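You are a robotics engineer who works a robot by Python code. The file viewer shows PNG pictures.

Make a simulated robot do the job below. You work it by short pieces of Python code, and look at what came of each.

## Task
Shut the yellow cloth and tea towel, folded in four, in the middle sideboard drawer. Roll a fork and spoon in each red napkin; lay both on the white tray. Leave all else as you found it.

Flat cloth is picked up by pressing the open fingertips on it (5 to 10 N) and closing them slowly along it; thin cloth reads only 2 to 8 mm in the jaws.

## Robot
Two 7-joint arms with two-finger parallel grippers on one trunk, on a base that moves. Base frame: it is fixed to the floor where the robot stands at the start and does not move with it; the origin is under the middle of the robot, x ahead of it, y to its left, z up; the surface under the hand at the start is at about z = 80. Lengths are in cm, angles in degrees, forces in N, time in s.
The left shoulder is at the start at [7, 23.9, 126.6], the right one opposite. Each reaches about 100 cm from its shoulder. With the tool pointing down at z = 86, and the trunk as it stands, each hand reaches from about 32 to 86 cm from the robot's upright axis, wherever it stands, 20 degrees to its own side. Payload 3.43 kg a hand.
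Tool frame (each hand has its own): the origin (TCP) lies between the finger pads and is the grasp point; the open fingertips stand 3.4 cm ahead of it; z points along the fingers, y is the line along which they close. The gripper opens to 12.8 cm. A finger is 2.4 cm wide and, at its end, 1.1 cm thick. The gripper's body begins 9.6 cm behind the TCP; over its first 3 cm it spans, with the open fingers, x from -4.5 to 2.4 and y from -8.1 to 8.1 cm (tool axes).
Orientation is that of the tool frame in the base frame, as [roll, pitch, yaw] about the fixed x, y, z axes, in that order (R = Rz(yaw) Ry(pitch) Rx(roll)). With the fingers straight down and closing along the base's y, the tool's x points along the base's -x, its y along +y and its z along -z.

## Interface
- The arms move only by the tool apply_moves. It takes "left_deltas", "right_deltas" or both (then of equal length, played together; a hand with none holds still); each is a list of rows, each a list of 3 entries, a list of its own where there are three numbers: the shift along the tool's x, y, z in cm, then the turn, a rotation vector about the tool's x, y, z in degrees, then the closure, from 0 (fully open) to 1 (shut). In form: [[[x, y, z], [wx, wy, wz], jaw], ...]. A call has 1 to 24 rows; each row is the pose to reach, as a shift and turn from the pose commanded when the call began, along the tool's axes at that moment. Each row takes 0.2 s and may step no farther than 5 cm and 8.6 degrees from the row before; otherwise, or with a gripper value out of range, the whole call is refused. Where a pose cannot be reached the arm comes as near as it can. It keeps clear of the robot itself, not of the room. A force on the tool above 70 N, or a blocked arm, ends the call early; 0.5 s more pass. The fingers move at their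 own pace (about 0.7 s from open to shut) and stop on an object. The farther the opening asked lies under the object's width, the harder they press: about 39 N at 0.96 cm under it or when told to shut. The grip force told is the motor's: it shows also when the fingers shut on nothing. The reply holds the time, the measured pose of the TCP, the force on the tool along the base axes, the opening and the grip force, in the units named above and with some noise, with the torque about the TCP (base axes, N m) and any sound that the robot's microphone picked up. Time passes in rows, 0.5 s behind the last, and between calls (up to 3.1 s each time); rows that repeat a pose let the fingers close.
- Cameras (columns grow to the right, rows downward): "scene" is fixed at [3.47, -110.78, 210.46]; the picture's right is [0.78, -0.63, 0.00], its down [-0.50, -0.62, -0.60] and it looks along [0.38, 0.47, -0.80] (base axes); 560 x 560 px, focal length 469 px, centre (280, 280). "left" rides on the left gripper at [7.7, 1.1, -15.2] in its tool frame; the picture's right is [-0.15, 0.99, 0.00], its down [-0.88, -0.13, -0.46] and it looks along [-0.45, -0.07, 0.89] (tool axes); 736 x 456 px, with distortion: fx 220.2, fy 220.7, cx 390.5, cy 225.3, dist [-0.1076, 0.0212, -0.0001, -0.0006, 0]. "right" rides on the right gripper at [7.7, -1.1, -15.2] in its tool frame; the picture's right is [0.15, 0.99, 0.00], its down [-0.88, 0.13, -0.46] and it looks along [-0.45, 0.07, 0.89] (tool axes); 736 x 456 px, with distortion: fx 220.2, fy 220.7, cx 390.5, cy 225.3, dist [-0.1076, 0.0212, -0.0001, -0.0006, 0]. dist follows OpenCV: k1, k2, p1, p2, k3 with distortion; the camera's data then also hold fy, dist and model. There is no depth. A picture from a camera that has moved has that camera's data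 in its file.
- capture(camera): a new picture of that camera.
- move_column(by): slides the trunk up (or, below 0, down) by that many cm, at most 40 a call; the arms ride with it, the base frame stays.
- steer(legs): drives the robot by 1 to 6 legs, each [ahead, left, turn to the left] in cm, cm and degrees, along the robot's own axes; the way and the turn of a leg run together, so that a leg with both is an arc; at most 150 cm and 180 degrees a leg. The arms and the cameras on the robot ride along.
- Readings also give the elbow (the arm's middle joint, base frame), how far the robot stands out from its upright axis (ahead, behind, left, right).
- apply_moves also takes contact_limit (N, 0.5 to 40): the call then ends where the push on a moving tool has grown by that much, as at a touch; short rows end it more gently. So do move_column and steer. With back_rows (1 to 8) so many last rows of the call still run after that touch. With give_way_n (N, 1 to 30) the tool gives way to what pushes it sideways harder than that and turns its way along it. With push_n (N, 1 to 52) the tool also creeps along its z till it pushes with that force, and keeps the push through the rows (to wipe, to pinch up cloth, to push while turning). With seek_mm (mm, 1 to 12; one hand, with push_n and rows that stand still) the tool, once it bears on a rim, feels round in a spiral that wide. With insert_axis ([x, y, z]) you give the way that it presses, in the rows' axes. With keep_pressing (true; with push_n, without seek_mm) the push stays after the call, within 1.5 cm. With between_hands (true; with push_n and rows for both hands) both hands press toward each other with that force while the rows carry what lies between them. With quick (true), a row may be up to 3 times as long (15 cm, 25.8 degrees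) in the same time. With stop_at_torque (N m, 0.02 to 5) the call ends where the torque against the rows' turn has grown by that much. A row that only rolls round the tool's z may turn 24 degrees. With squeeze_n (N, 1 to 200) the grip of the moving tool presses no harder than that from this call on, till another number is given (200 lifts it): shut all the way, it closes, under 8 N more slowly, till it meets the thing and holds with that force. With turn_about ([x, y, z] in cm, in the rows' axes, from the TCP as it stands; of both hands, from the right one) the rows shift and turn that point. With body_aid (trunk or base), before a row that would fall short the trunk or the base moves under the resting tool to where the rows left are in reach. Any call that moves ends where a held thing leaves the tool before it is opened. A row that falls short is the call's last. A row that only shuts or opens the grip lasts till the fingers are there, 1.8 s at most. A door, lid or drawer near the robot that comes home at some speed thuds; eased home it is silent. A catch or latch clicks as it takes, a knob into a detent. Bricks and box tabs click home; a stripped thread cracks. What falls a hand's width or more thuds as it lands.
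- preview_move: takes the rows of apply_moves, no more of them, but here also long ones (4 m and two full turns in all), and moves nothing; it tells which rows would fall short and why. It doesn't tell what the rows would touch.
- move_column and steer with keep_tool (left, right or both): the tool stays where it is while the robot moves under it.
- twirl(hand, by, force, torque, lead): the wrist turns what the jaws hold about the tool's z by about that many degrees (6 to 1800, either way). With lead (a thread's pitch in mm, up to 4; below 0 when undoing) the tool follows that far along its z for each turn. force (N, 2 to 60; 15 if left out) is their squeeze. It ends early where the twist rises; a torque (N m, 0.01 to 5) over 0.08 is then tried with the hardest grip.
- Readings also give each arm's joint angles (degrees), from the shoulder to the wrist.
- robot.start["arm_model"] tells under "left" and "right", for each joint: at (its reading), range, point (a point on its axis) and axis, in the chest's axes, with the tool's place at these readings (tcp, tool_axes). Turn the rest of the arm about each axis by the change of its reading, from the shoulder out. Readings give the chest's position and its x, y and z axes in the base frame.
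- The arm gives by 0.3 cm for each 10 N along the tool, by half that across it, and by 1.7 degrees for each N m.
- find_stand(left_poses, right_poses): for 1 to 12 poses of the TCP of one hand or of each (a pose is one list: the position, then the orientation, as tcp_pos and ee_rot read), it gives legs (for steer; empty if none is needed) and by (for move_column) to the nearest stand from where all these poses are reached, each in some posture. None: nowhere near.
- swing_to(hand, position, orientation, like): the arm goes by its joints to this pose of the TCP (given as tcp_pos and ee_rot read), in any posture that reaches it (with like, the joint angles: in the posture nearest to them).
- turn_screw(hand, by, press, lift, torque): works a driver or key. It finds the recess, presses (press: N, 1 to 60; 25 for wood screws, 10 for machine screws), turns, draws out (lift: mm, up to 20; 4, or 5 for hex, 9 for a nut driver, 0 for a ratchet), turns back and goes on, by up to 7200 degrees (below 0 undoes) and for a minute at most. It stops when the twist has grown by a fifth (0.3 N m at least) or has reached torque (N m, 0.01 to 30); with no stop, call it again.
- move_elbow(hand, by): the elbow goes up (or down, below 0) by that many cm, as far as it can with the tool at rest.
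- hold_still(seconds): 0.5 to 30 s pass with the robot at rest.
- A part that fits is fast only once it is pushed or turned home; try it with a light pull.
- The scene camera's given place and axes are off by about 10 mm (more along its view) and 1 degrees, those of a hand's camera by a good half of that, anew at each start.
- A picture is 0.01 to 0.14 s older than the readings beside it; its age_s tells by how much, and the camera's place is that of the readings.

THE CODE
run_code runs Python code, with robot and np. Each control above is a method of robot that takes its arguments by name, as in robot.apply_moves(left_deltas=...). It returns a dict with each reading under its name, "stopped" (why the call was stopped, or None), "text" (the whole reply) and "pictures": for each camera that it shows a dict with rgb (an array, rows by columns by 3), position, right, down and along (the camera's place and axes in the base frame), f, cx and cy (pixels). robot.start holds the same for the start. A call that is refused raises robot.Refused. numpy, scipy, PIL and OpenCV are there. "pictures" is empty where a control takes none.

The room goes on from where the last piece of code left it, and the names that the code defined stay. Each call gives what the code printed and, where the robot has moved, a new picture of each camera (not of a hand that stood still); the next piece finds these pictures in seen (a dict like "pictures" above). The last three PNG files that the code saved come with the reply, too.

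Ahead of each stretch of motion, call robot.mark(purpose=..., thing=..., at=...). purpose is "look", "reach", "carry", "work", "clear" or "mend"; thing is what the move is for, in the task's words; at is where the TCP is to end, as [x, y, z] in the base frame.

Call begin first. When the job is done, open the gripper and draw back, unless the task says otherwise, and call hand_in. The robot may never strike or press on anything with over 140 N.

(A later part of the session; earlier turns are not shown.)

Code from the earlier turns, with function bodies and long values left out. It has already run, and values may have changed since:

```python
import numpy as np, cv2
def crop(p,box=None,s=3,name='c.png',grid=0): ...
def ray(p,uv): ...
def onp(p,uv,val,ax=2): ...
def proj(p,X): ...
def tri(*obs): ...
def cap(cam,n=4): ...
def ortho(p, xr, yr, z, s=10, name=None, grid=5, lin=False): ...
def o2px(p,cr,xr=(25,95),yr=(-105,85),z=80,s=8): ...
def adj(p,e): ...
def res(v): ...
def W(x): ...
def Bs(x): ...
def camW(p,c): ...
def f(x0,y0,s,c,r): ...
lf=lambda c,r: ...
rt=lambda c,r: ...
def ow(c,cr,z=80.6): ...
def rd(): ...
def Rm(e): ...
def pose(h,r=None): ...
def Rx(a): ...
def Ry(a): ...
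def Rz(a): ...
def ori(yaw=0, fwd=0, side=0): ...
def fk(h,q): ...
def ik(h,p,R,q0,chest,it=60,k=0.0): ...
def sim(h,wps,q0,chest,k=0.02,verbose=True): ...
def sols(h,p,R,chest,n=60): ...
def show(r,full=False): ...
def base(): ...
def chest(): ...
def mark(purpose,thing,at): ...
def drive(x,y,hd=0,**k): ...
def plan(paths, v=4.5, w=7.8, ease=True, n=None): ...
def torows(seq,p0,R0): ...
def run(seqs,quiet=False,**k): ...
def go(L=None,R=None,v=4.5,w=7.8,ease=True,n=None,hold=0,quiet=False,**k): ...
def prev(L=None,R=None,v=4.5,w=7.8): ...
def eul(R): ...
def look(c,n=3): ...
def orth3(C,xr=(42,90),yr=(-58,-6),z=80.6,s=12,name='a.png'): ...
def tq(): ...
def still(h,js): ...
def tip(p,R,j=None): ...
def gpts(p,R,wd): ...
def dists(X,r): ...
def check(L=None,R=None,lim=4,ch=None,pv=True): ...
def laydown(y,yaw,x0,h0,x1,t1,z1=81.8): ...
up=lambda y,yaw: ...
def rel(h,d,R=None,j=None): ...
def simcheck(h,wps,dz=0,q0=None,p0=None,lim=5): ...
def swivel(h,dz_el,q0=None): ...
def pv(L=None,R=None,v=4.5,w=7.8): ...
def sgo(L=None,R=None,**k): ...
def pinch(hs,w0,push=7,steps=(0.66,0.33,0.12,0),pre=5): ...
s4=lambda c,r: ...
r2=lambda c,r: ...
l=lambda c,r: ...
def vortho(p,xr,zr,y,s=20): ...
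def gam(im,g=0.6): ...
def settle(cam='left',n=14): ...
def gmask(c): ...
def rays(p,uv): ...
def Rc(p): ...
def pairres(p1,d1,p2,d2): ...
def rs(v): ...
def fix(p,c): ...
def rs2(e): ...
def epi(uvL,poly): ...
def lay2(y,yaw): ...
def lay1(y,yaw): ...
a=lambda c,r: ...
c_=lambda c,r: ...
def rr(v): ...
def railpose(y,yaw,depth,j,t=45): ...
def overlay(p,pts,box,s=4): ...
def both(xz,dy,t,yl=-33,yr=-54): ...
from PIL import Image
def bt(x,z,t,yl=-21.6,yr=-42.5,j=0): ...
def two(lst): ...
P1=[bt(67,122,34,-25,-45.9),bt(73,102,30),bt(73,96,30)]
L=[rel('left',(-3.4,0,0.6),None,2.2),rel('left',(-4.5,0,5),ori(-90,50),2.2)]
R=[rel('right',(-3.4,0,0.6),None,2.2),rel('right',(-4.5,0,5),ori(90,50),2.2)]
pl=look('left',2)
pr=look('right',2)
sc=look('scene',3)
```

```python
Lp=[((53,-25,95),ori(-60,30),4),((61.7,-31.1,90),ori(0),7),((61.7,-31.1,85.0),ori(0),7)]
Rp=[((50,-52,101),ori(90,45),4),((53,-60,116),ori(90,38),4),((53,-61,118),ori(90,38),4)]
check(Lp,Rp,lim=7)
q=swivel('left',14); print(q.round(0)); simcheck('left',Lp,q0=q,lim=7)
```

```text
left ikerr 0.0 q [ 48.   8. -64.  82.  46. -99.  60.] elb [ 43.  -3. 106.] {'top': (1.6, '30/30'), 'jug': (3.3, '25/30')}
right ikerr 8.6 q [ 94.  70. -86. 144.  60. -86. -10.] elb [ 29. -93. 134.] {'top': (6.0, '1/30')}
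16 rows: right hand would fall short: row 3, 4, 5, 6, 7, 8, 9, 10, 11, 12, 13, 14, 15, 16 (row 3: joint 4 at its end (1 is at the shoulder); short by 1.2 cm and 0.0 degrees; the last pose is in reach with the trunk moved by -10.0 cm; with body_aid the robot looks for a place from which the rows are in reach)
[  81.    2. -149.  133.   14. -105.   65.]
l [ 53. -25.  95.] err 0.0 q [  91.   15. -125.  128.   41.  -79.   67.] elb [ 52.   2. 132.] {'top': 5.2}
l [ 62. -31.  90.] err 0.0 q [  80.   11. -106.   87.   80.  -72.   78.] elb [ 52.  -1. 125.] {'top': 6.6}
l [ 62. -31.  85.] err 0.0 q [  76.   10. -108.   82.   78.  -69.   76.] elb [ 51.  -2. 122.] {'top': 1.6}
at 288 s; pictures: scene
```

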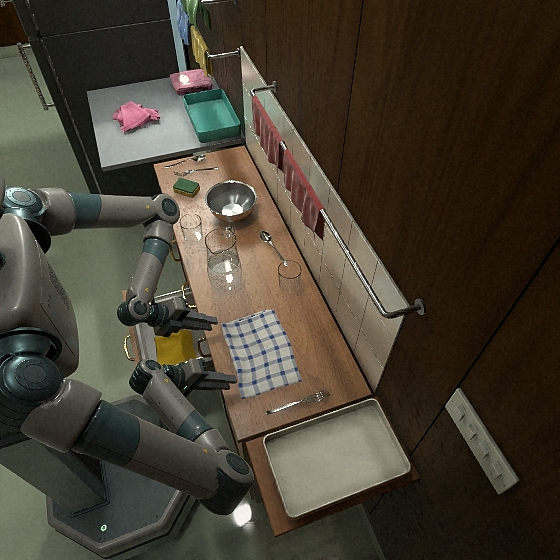

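```python
Rp=[((55,-52,99),ori(90,40),4),((61,-60,112),ori(90,32),4),((62,-62,115),ori(90,32),4)]
mark('reach','tea towel',(61.7,-31.1,84))
show(robot.move_elbow(hand='left',by=14))
check(Lp,Rp,lim=7); sgo(Lp,Rp)
pl=look('left',3); sc=look('scene',3)
orth3({'l':pl,'s':sc},xr=(44,84),yr=(-52,-12),z=80.7,s=14)
```

```text
t 289.3 stopped: None
  l [ 47.18 -21.57  89.18] z [ 0.77 -0.   -0.64] y [0.64 0.   0.77] F [1.6 0.  0.7] w 2.18 gf 0.0 q [  80    4 -146  133   12 -106   62] elb [ 52.  -5. 123.]
  r [ 47.14 -42.43  89.24] z [ 0.77  0.   -0.64] y [-0.64 -0.   -0.77] F [-1.  -1.   0.7] w 2.18 gf 0.1 q [  52   32 -113  136  -11 -106   17] elb [ 40. -74. 108.]
left ikerr 0.0 q [  73.   11. -104.   83.   75.  -71.   76.] elb [ 51.  -1. 120.] {'top': (1.6, '30/30')}
right ikerr 0.0 q [ 94.  64. -91. 129.  63. -78. -21.] elb [ 33. -91. 135.] {'top': (5.9, '1/30')}
16 rows: every row is in reach
t 293.7 stopped: None
  l [ 61.66 -31.14  84.9 ] z [-0.01  0.   -1.  ] y [ 0.  1. -0.] F [-0.3 -0.4  0.9] w 6.88 gf 0.1 q [ 70  12 -98  83  71 -76  74] elb [ 50.  -1. 118.]
  r [ 61.98 -62.16 114.9 ] z [ 0.53  0.   -0.85] y [-0.85  0.   -0.53] F [-1.  -0.5  0.1] w 3.87 gf 0.0 q [ 93  65 -89 130  63 -79 -21] elb [ 33. -92. 134.]
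  | left joints allow a turn about the tool's z of: [250.0, -140.0]
  | right joints allow a turn about the tool's z of: [200.0, -160.0]
at 294 s; pictures: scene, right, left, a.png
```

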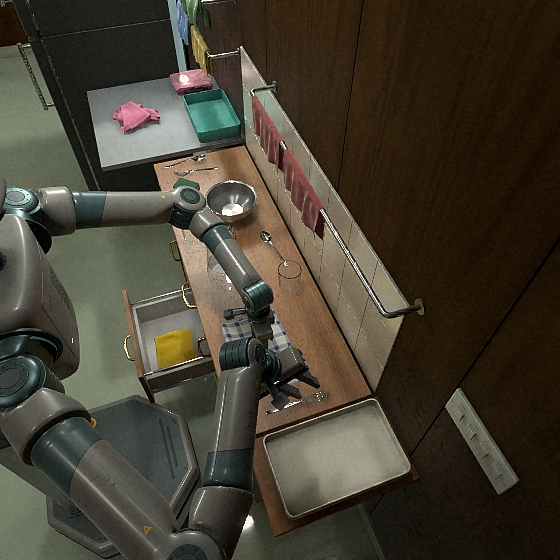

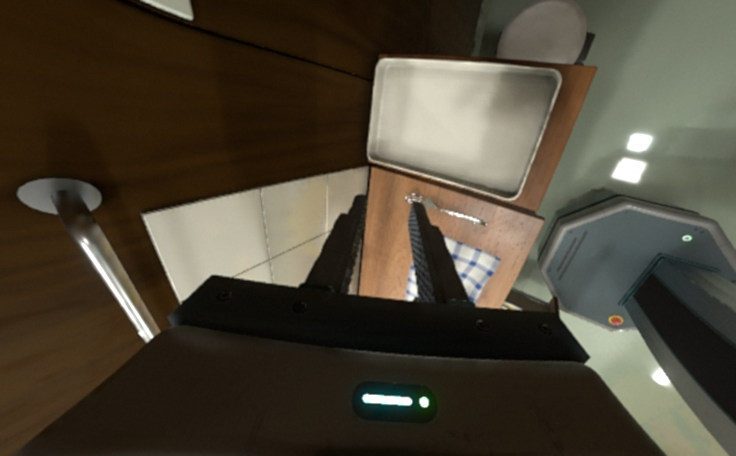

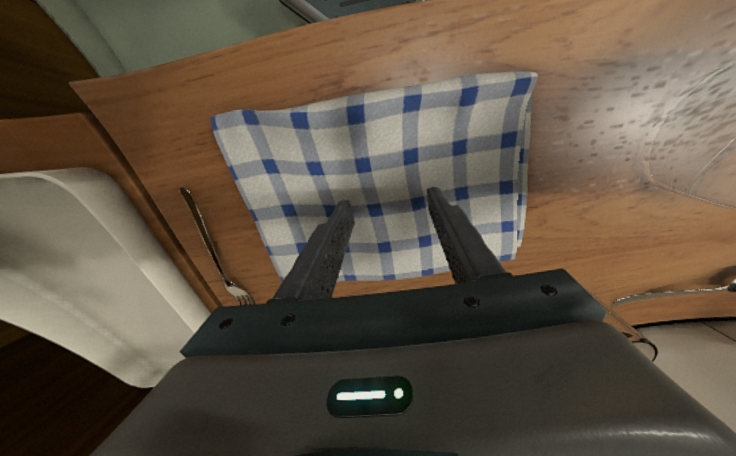

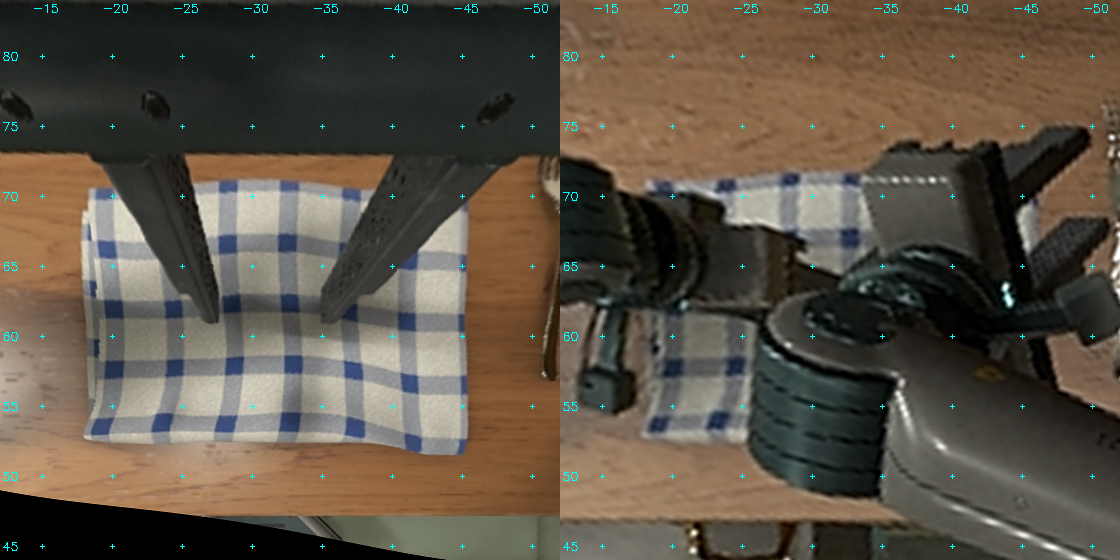

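```python
mark('work','tea towel',(61.7,-30.8,84))
go([((61.7,-30.8,84.3),ori(0),7)],n=1,quiet=True)
r=pinch(['left'],7)
pl=look('left',3); crop(pl,(180,30,600,330),3,'c.png')
```

```text
t 302.1 stopped: None
  l [ 61.73 -30.77  83.54] z [-0.  0. -1.] y [-0.  1.  0.] F [-1.1  0.6  7.3] w 0.0 gf 10.6 q [ 69  12 -99  82  71 -74  74] elb [ 50.  -1. 118.]
  r [ 61.93 -62.13 114.89] z [ 0.53  0.   -0.85] y [-0.85  0.   -0.53] F [-0.8 -0.8  0.2] w 3.87 gf 0.0 q [ 93  64 -89 130  63 -79 -21] elb [ 33. -92. 134.]
  | left joints allow a turn about the tool's z of: [250.0, -140.0]
at 302 s; pictures: scene, left, c.png
```

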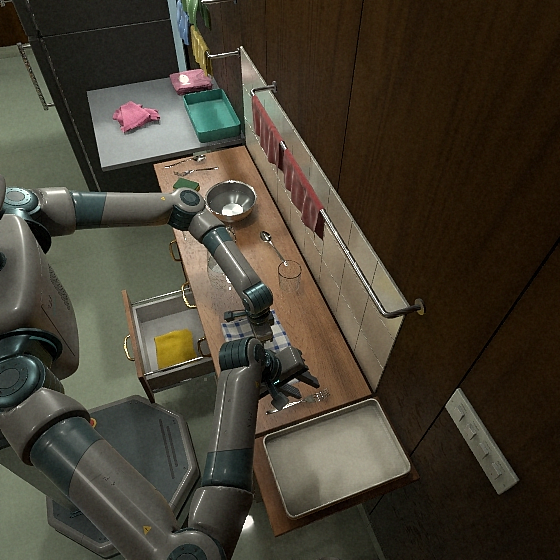

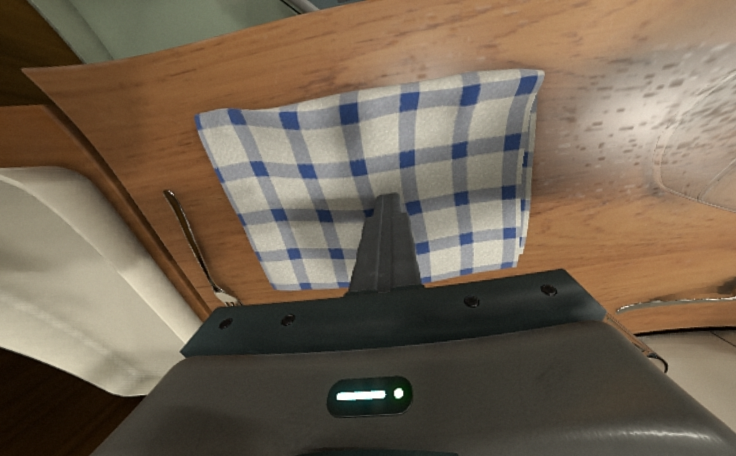

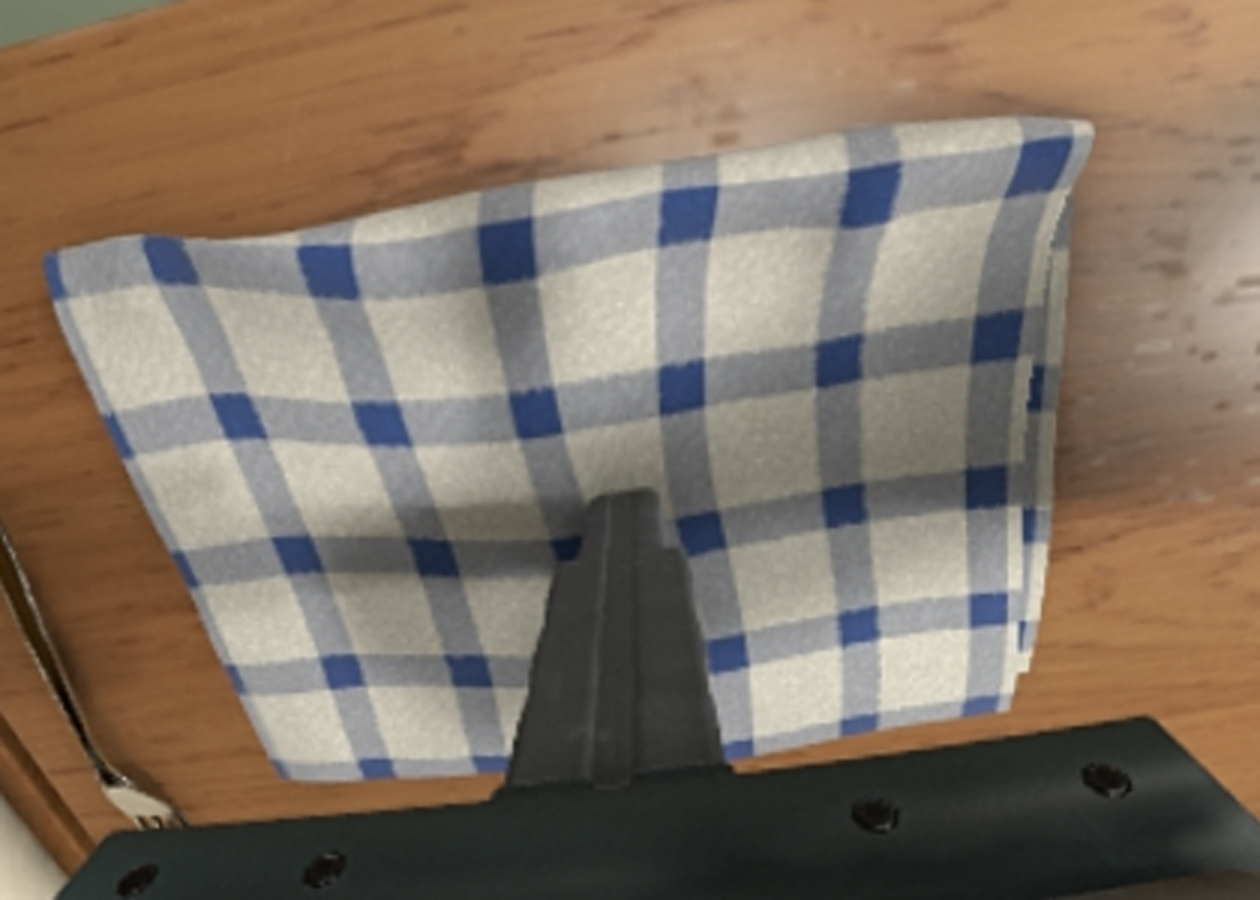

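```python
mark('mend','tea towel',(61.7,-30.8,83.5))
go([((61.7,-30.8,84.4),ori(0),0)],n=1,quiet=True)
go([((61.7,-30.8,84.4),ori(0),7),((61.7,-30.8,84.2),ori(0),7),((61.7,-30.8,83.8),ori(0),7)],n=5,quiet=False)
r=run({'left':still('left',[7]*6)},push_n=8,keep_pressing=True)
pl=look('left',3); crop(pl,(180,30,600,330),3,'c.png')
```

```text
t 304.3 stopped: None
  l [ 61.82 -30.79  83.77] z [-0.01 -0.   -1.  ] y [-0.01  1.   -0.  ] F [ 0.7 -0.8  0.6] w 7.01 gf 0.1 q [ 69  12 -99  82  71 -75  74] elb [ 50.  -1. 118.]
  r [ 61.96 -62.13 114.88] z [ 0.53  0.   -0.85] y [-0.85  0.   -0.53] F [-0.8 -0.8  0. ] w 3.87 gf 0.1 q [ 93  64 -89 130  63 -79 -21] elb [ 33. -92. 134.]
  | left joints allow a turn about the tool's z of: [250.0, -140.0]
t 305.6 stopped: None
  l [ 61.83 -30.83  83.53] z [-0. -0. -1.] y [-0.01  1.   -0.  ] F [-0.5 -0.5  8.3] w 7.01 gf 0.1 q [ 69  12 -99  82  71 -74  74] elb [ 50.  -1. 117.]
  r [ 61.92 -62.13 114.88] z [ 0.53  0.   -0.85] y [-0.85  0.   -0.53] F [-0.8 -0.6  0.4] w 3.87 gf 0.1 q [ 92  64 -90 130  63 -79 -21] elb [ 33. -91. 134.]
  | left joints allow a turn about the tool's z of: [250.0, -140.0]
at 306 s; pictures: scene, left, c.png
```

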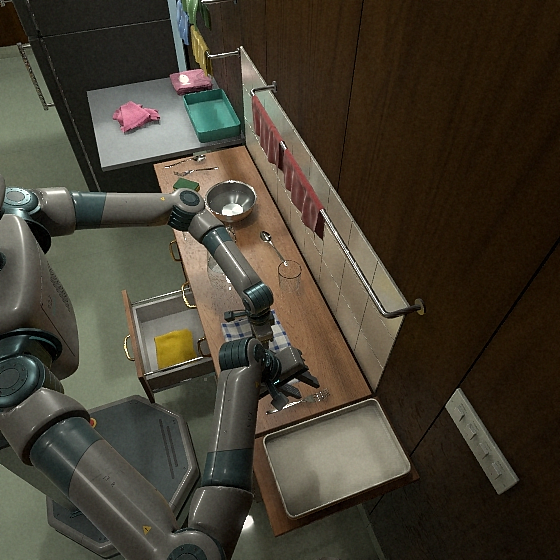

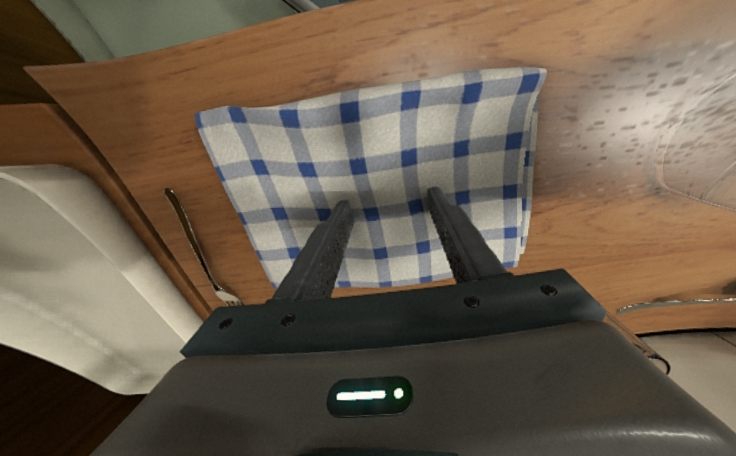

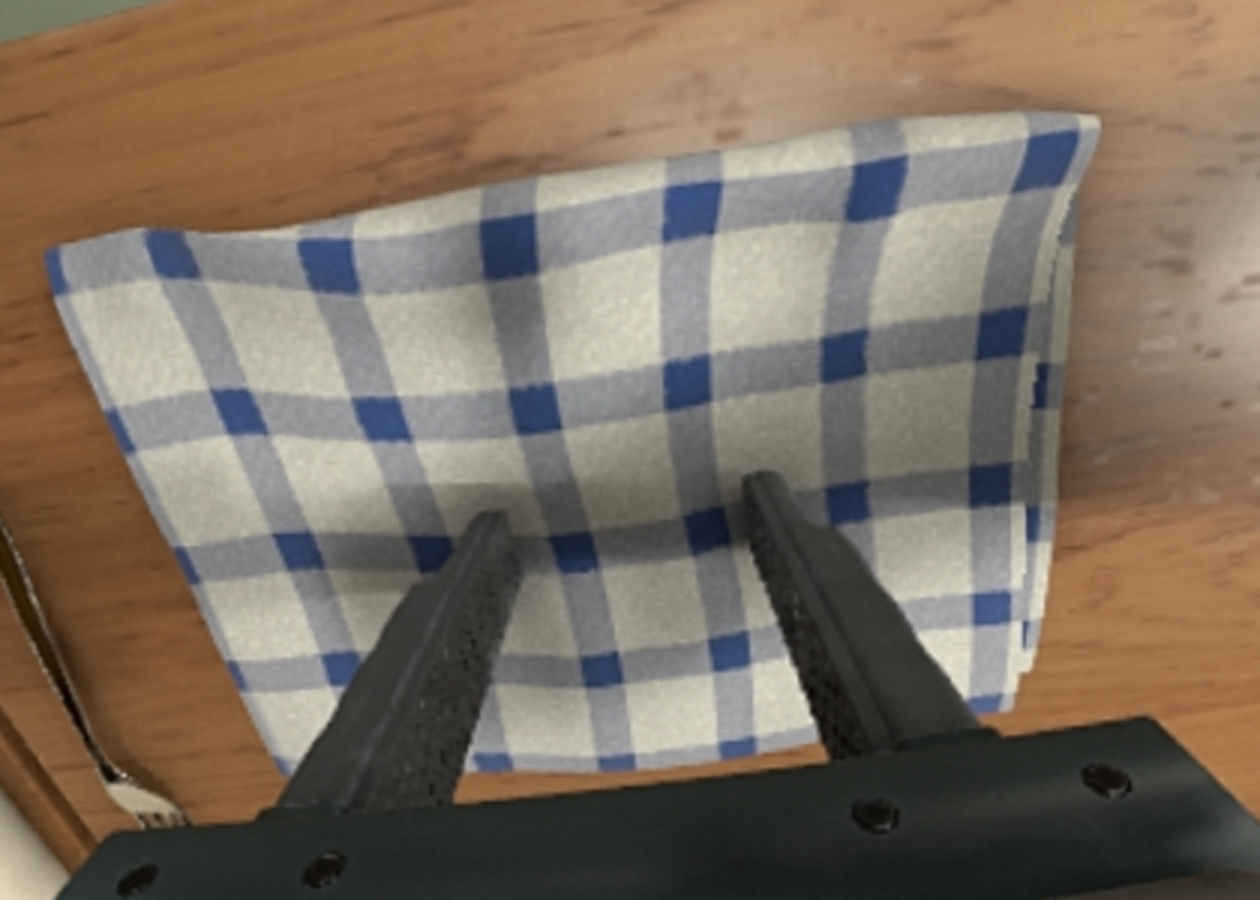

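```python
mark('work','tea towel',(61.8,-30.8,83.5))
r=run({'left':still('left',[7,7,5.6,4.2])},push_n=8,keep_pressing=True)
pl=look('left',3); crop(pl,(180,30,600,330),3,'c.png')
```

```text
t 307.4 stopped: None
  l [ 61.84 -30.87  83.54] z [ 0.  0. -1.] y [-0.  1.  0.] F [-0.1 -0.1  7.6] w 4.0 gf 0.8 q [ 69  12 -99  82  70 -74  74] elb [ 50.  -1. 117.]
  r [ 61.93 -62.14 114.89] z [ 0.53  0.   -0.85] y [-0.85  0.   -0.53] F [-0.6 -0.7  0.1] w 3.87 gf 0.1 q [ 93  64 -89 130  63 -79 -21] elb [ 33. -91. 134.]
  | left joints allow a turn about the tool's z of: [250.0, -140.0]
at 307 s; pictures: scene, left, c.png
```

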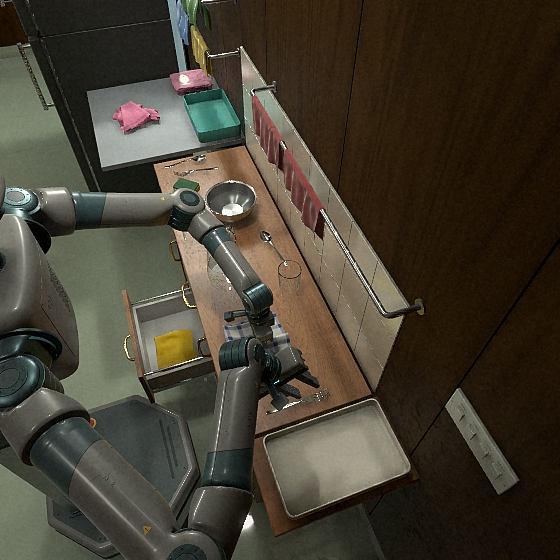

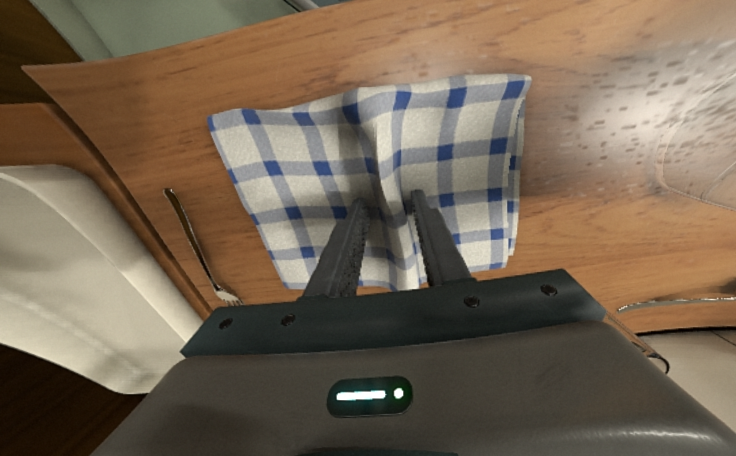

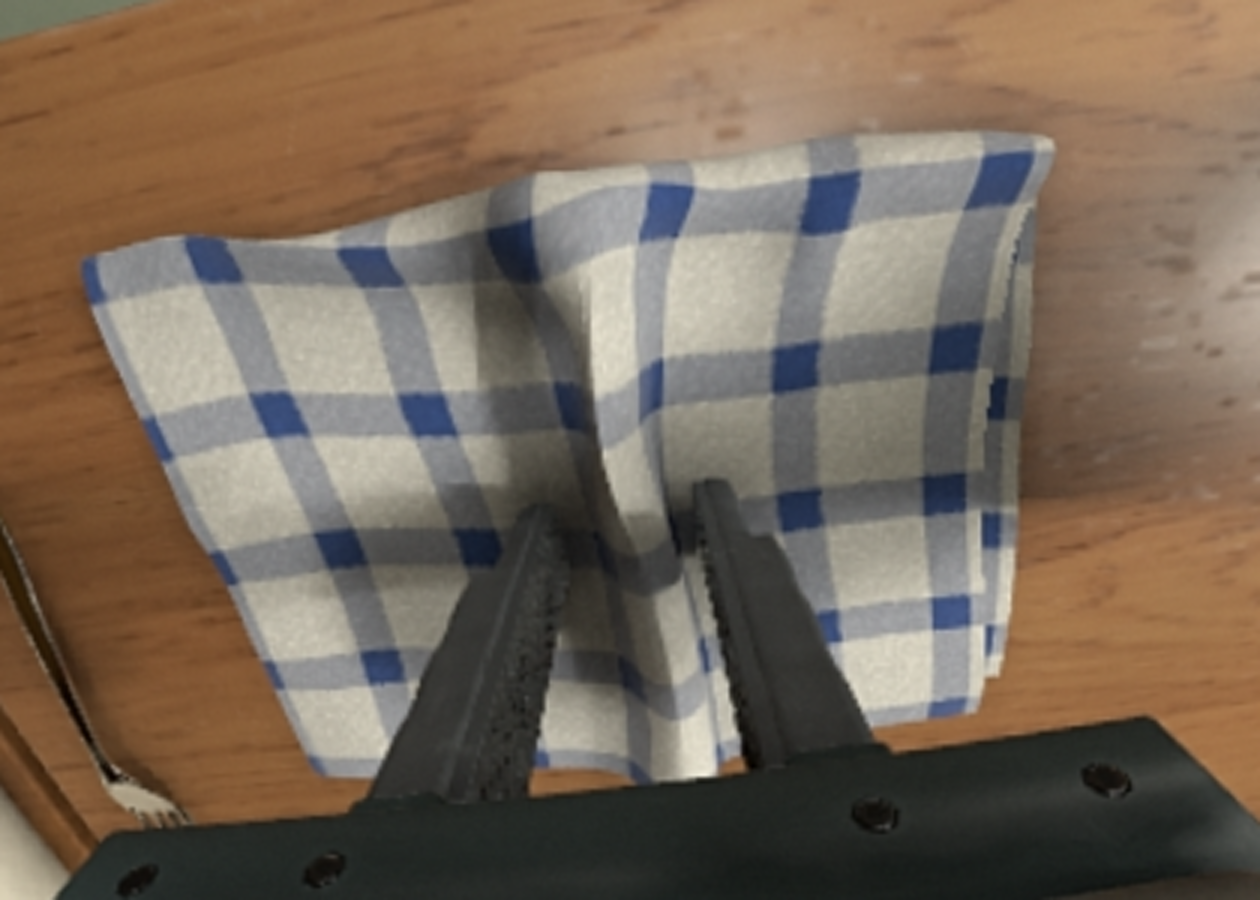

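```python
r=run({'left':still('left',[4.0,2.6,1.0,0,0])},push_n=8)
pl0=look('left',2)
assert rd()['left_gripper_width']>0.2
mark('carry','tea towel',(60,-30.8,99))
go([((61.8,-30.8,88),ori(0),0),((61.3,-30.8,98.5),ori(0),0)],v=2.5)
pl=look('left',3); pr=look('right',3); sc=look('scene',3)
crop(pl0,(180,30,600,330),2,'c0.png'); crop(pl,(230,80,550,320),3,'c.png')
```

```text
t 309.8 stopped: None
  l [ 61.87 -30.92  83.54] z [-0. -0. -1.] y [-0.  1. -0.] F [-0.2 -1.6  8.2] w 0.29 gf 38.6 q [ 69  12 -99  82  71 -75  74] elb [ 50.  -1. 117.]
  r [ 61.93 -62.14 114.9 ] z [ 0.53  0.   -0.85] y [-0.85  0.   -0.53] F [-0.5 -0.7  0.3] w 3.87 gf 0.0 q [ 93  64 -89 130  63 -79 -21] elb [ 33. -91. 134.]
  | left joints allow a turn about the tool's z of: [250.0, -140.0]
t 311.8 stopped: None
  l [ 61.25 -30.71  98.15] z [ 0.  0. -1.] y [-0.  1.  0.] F [-0.6 -0.2 -0.2] w 0.29 gf 39.0 q [ 80  15 -93  95  79 -86  80] elb [ 51.   2. 125.]
  r [ 61.97 -62.13 114.89] z [ 0.53  0.   -0.85] y [-0.85  0.   -0.53] F [-1.  -1.   0.4] w 3.87 gf 0.0 q [ 94  64 -90 130  63 -79 -21] elb [ 33. -92. 134.]
  | left joints allow a turn about the tool's z of: [250.0, -100.0]
at 314 s; pictures: scene, left, c0.png, c.png
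```

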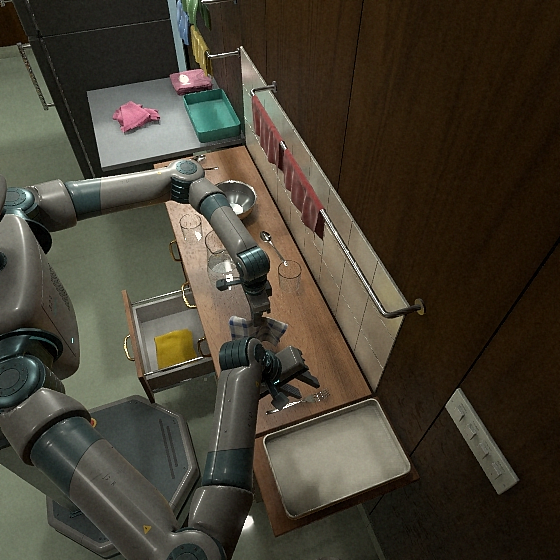

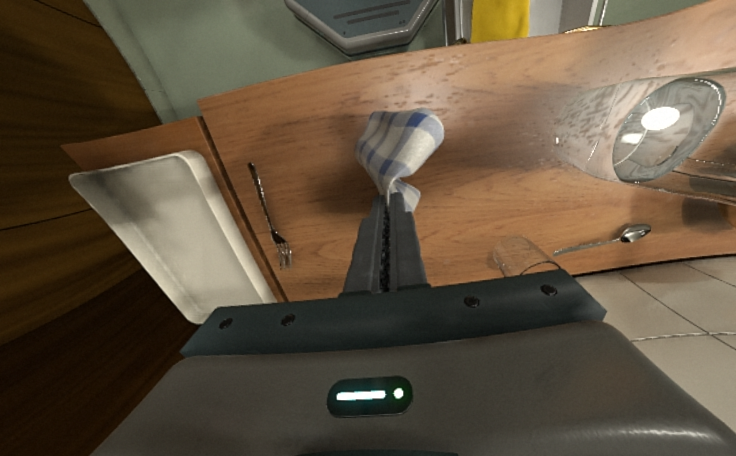

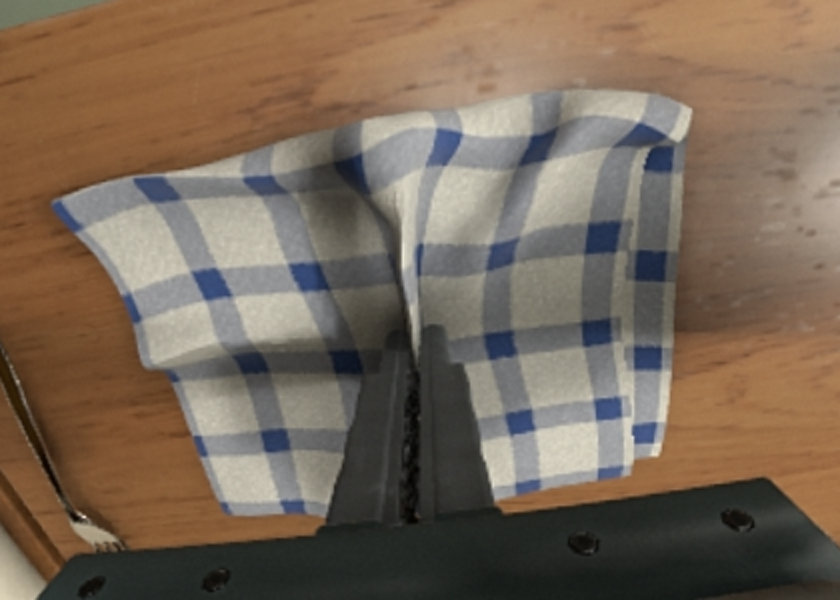

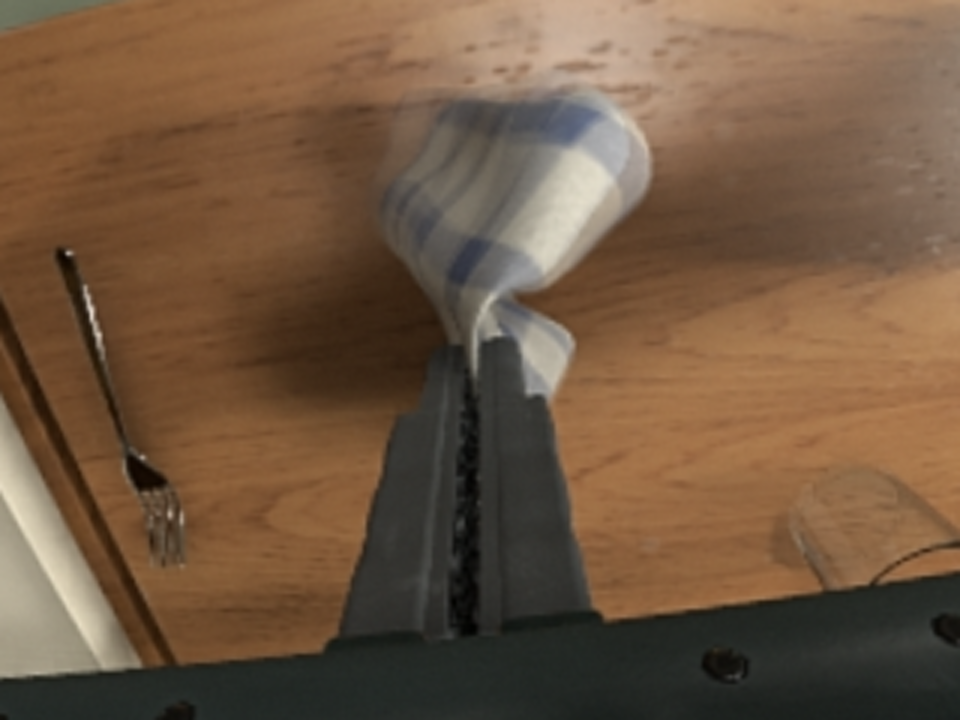

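```python
settle('left')
pl=look('left',3); pr=look('right',3); sc=look('scene',4)
crop(sc,(200,280,320,380),8,'c0.png'); crop(pl,(290,80,490,260),5,'c.png'); crop(pr,(330,150,560,330),4,'c1.png')
```

```text
settle 0 0 None
at 315 s; pictures: c0.png, c.png, c1.png
```

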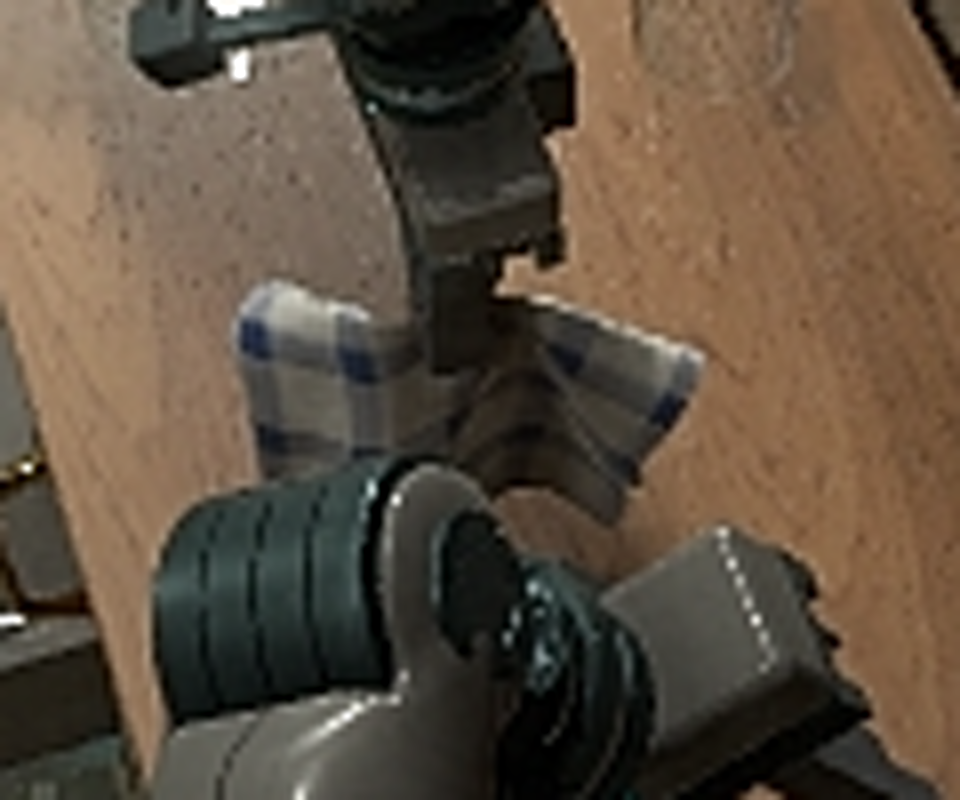

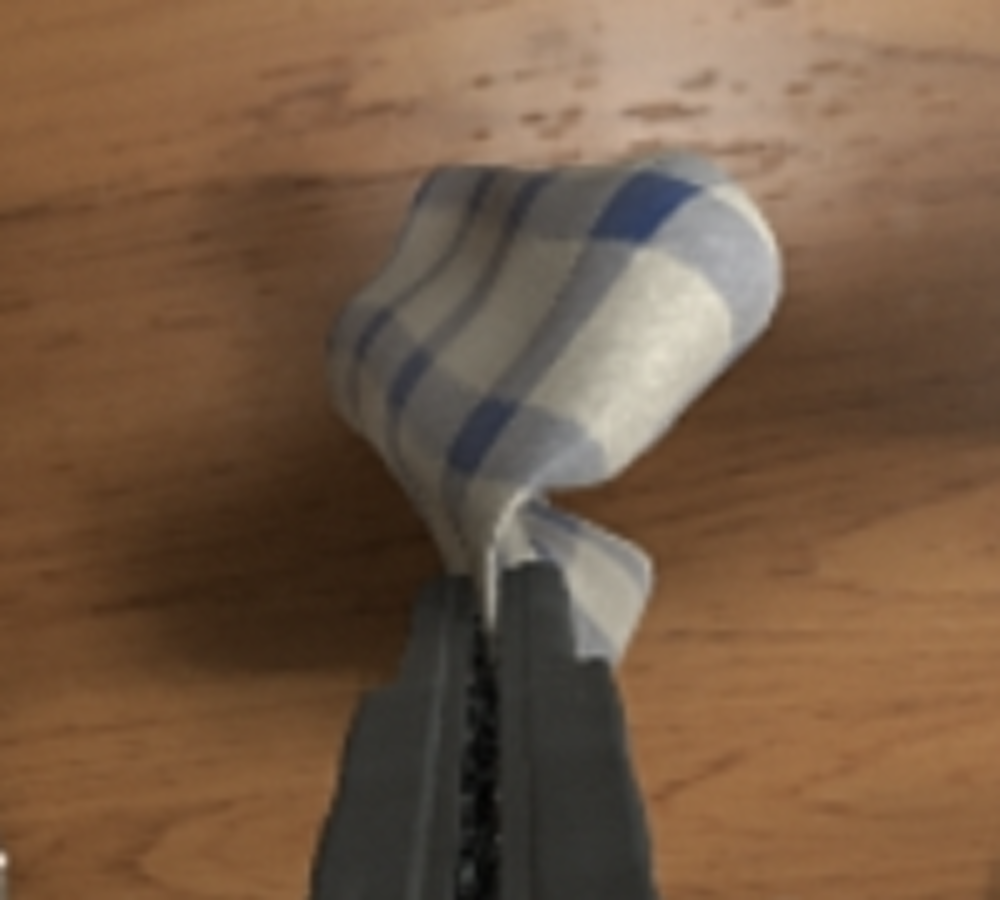

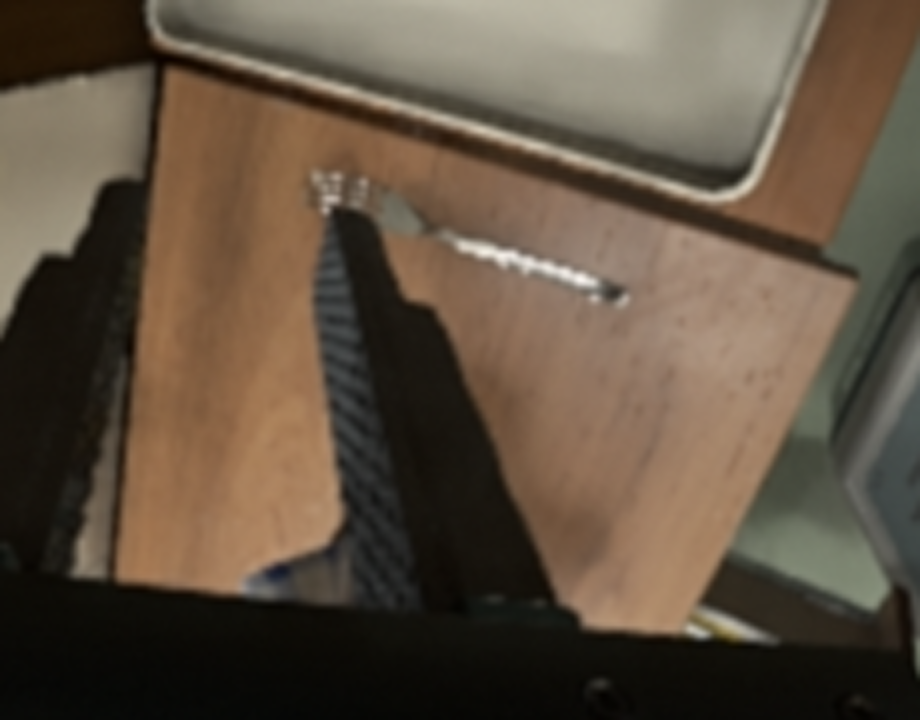

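```python
for c_,r_ in [(540,520),(620,560),(700,360),(620,520),(260,290),(260,470)]:
    uv=f(200,280,8,c_,r_); print((c_,r_),onp(sc,uv,80).round(1),onp(sc,uv,-31,1).round(1),onp(sc,uv,-35,1).round(1))
pts=[(53,-31,z) for z in range(80,95,2)]+[(x,-31,80) for x in range(55,72,2)]
Image.fromarray(overlay(sc,pts,(200,280,320,380),8)).save('c0.png')
Image.fromarray(gam(overlay(pr,pts,(330,150,560,330),4),0.6)).save('c1.png')
```

```text
(540, 520) [ 64.8 -30.3  80. ] [ 64.5 -31.   81.2] [ 63.3 -35.   88.2]
(620, 560) [ 67.2 -33.1  80. ] [ 67.9 -31.   76.1] [ 66.5 -35.   83.4]
(700, 360) [ 73.5 -25.3  80. ] [ 71.1 -31.   89.4] [ 69.5 -35.   96. ]
(620, 520) [ 67.8 -31.4  80. ] [ 67.9 -31.   79.2] [ 66.5 -35.   86.4]
(260, 290) [ 57.3 -15.9  80. ] [ 54.5 -31.  102.3] [ 53.8 -35.  108.3]
(260, 470) [ 54.8 -24.4  80. ] [ 53.7 -31.   90.9] [ 53.  -35.   97.4]
at 315 s; pictures: c0.png, c1.png
```

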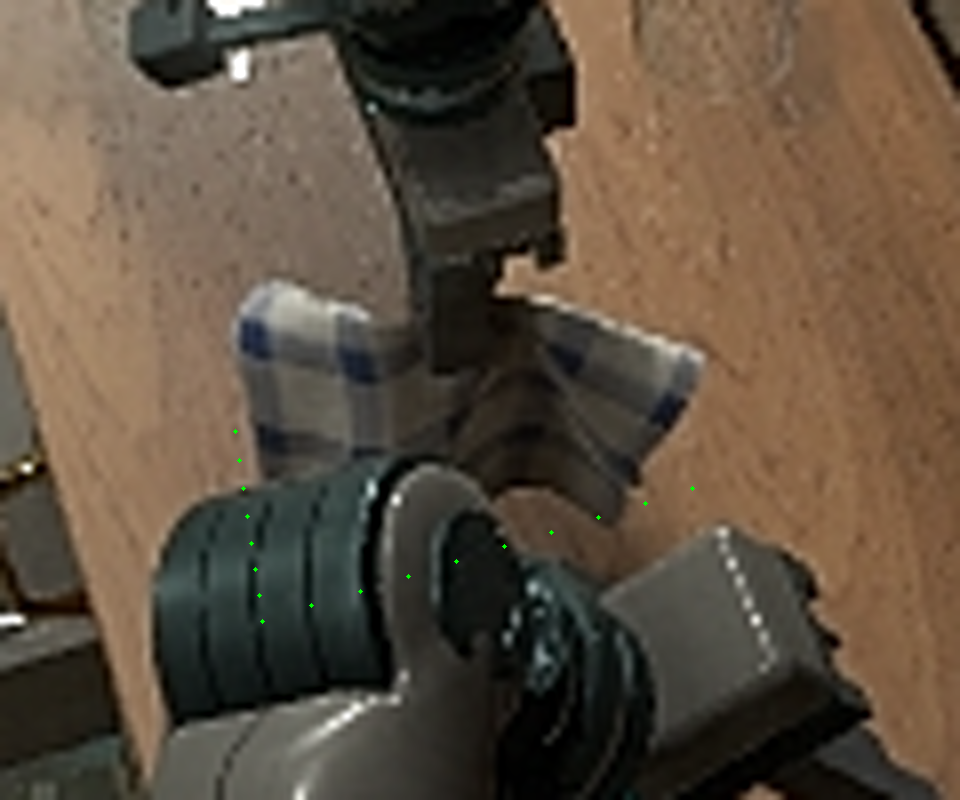

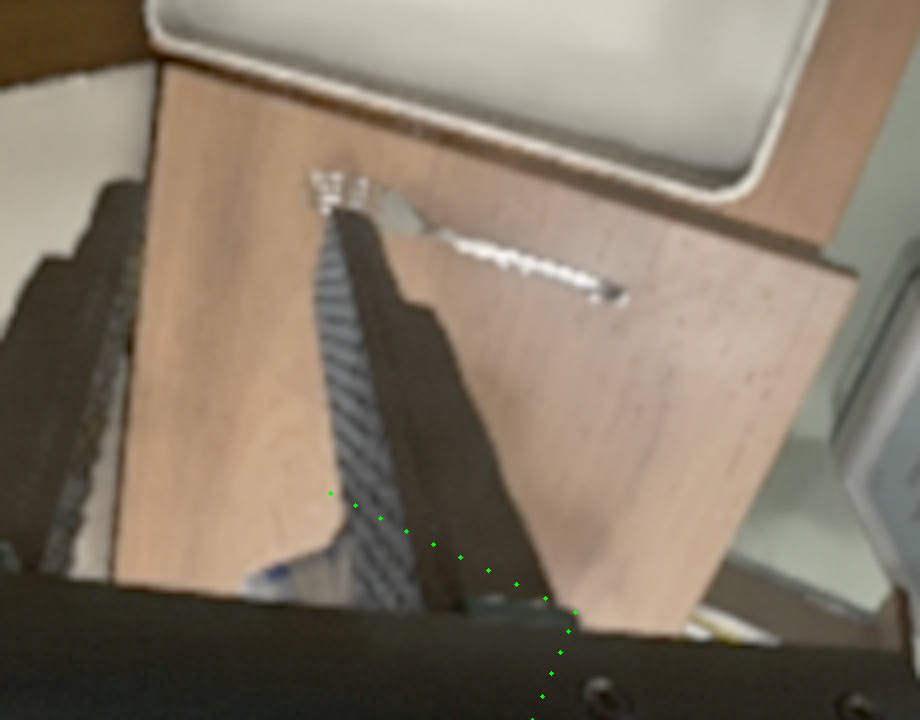

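```python
Lp=[((51,-24,101),ori(0),0)]
check(Lp,lim=8); mark('carry','tea towel',(33.5,19,58)); sgo(Lp,v=3)
settle('left'); pl=look('left',3); sc=look('scene',4)
crop(sc,(180,260,300,360),8,'c0.png'); crop(pl,(290,80,490,260),5,'c.png')
```

```text
left ikerr 0.0 q [ 80.  26. -93. 119.  79. -88.  93.] elb [ 49.  10. 126.] {}
4 rows: every row is in reach
t 316.3 stopped: None
  l [ 50.92 -24.   101.05] z [ 0.  0. -1.] y [-0.  1.  0.] F [ 0.  -0.9  0.7] w 0.29 gf 39.1 q [ 80  26 -92 120  79 -88  93] elb [ 49.  10. 126.]
  r [ 61.97 -62.14 114.88] z [ 0.53  0.   -0.85] y [-0.85  0.   -0.53] F [-0.7 -0.9  0.6] w 3.87 gf 0.0 q [ 93  65 -90 130  63 -79 -21] elb [ 33. -92. 134.]
  | left joints allow a turn about the tool's z of: [260.0, -80.0]
settle 4 0 None
at 317 s; pictures: scene, left, c0.png, c.png
```

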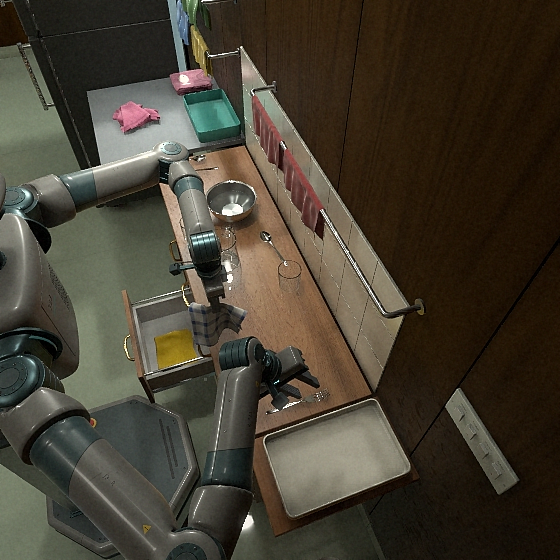

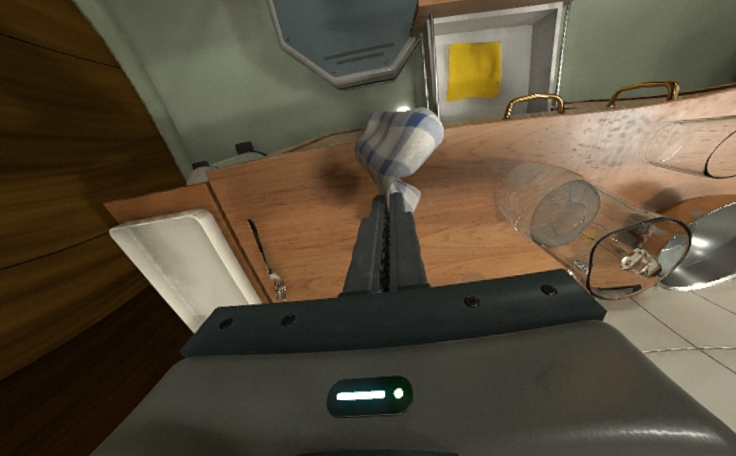

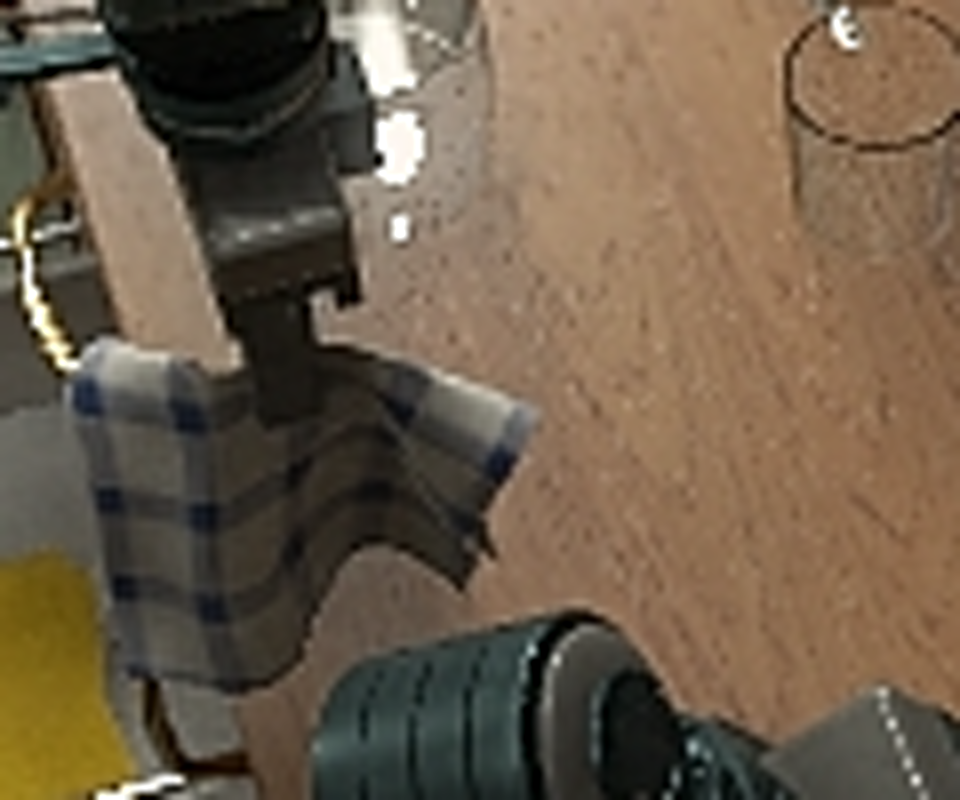

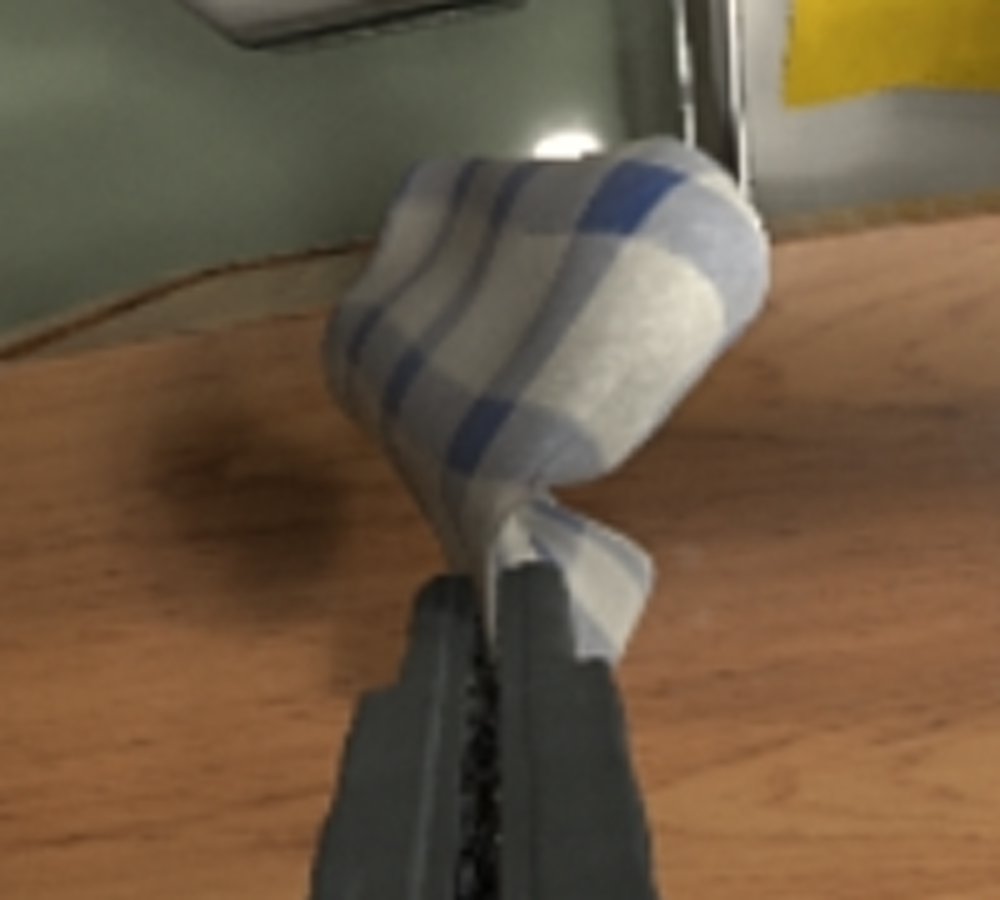

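```python
d_=np.array([50.92,-24.0,101.05])-np.array([61.25,-30.71,98.15])
scB=dict(sc); scA=dict(sc); scA['position']=sc['position']+d_
T0=np.array([50.92,-24.0,101.05-3.4])
for nm,a_,b_ in [('farTop',(704,357),(541,412)),('farBlue',(668,408),(503,463)),('farBot',(618,524),(462,590)),('arch',(530,487),(372,546)),('nearBlue',(254,338),(88,397)),('near2',(357,362),(188,415)),('near1b',(275,440),(108,500)),('farblue2',(568,357),(402,410))]:
    X,e=tri((scA,f(200,280,8,*a_)),(scB,f(180,260,8,*b_))); print(nm,(X-T0).round(1),e)
for nm,a_,b_ in [('nearBlue',(635,195),(88,397)),('near2',(482,430),(188,415)),('near1b',(522,185),(108,500)),('near2b',(405,378),(205,517)),('near2c',(366,338),(212,607))]:
    X,e=tri((pl,f(290,80,5,*a_)),(scB,f(180,260,8,*b_))); print(nm,(X-T0).round(1),e)
```

```text
farTop [ 9.2 -2.4 -1.9] [0.06, 0.06]
farBlue [ 7.3 -3.7 -2.4] [0.07, 0.07]
farBot [ 5.2 -3.9 -9.5] [0.2, 0.2]
arch [ 2.2 -2.4 -7.3] [0.09, 0.09]
nearBlue [-6.5  3.9 -1.8] [0.14, 0.14]
near2 [-3.3  0.8 -0.5] [0.05, 0.05]
near1b [-6.8  0.6 -3.8] [0.15, 0.15]
farblue2 [ 4.2 -1.2 -0.9] [0.04, 0.04]
nearBlue [-6.6  3.3 -1.2] [0.07, 0.07]
near2 [-3.4  0.3  0.2] [0.07, 0.07]
near1b [-6.9  1.5 -5.4] [0.11, 0.11]
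near2b [-3.7 -1.3 -4.1] [0.1, 0.1]
near2c [-4.2 -2.5 -8.2] [0.04, 0.04]
at 317 s; pictures: none, as the robot has not moved
```

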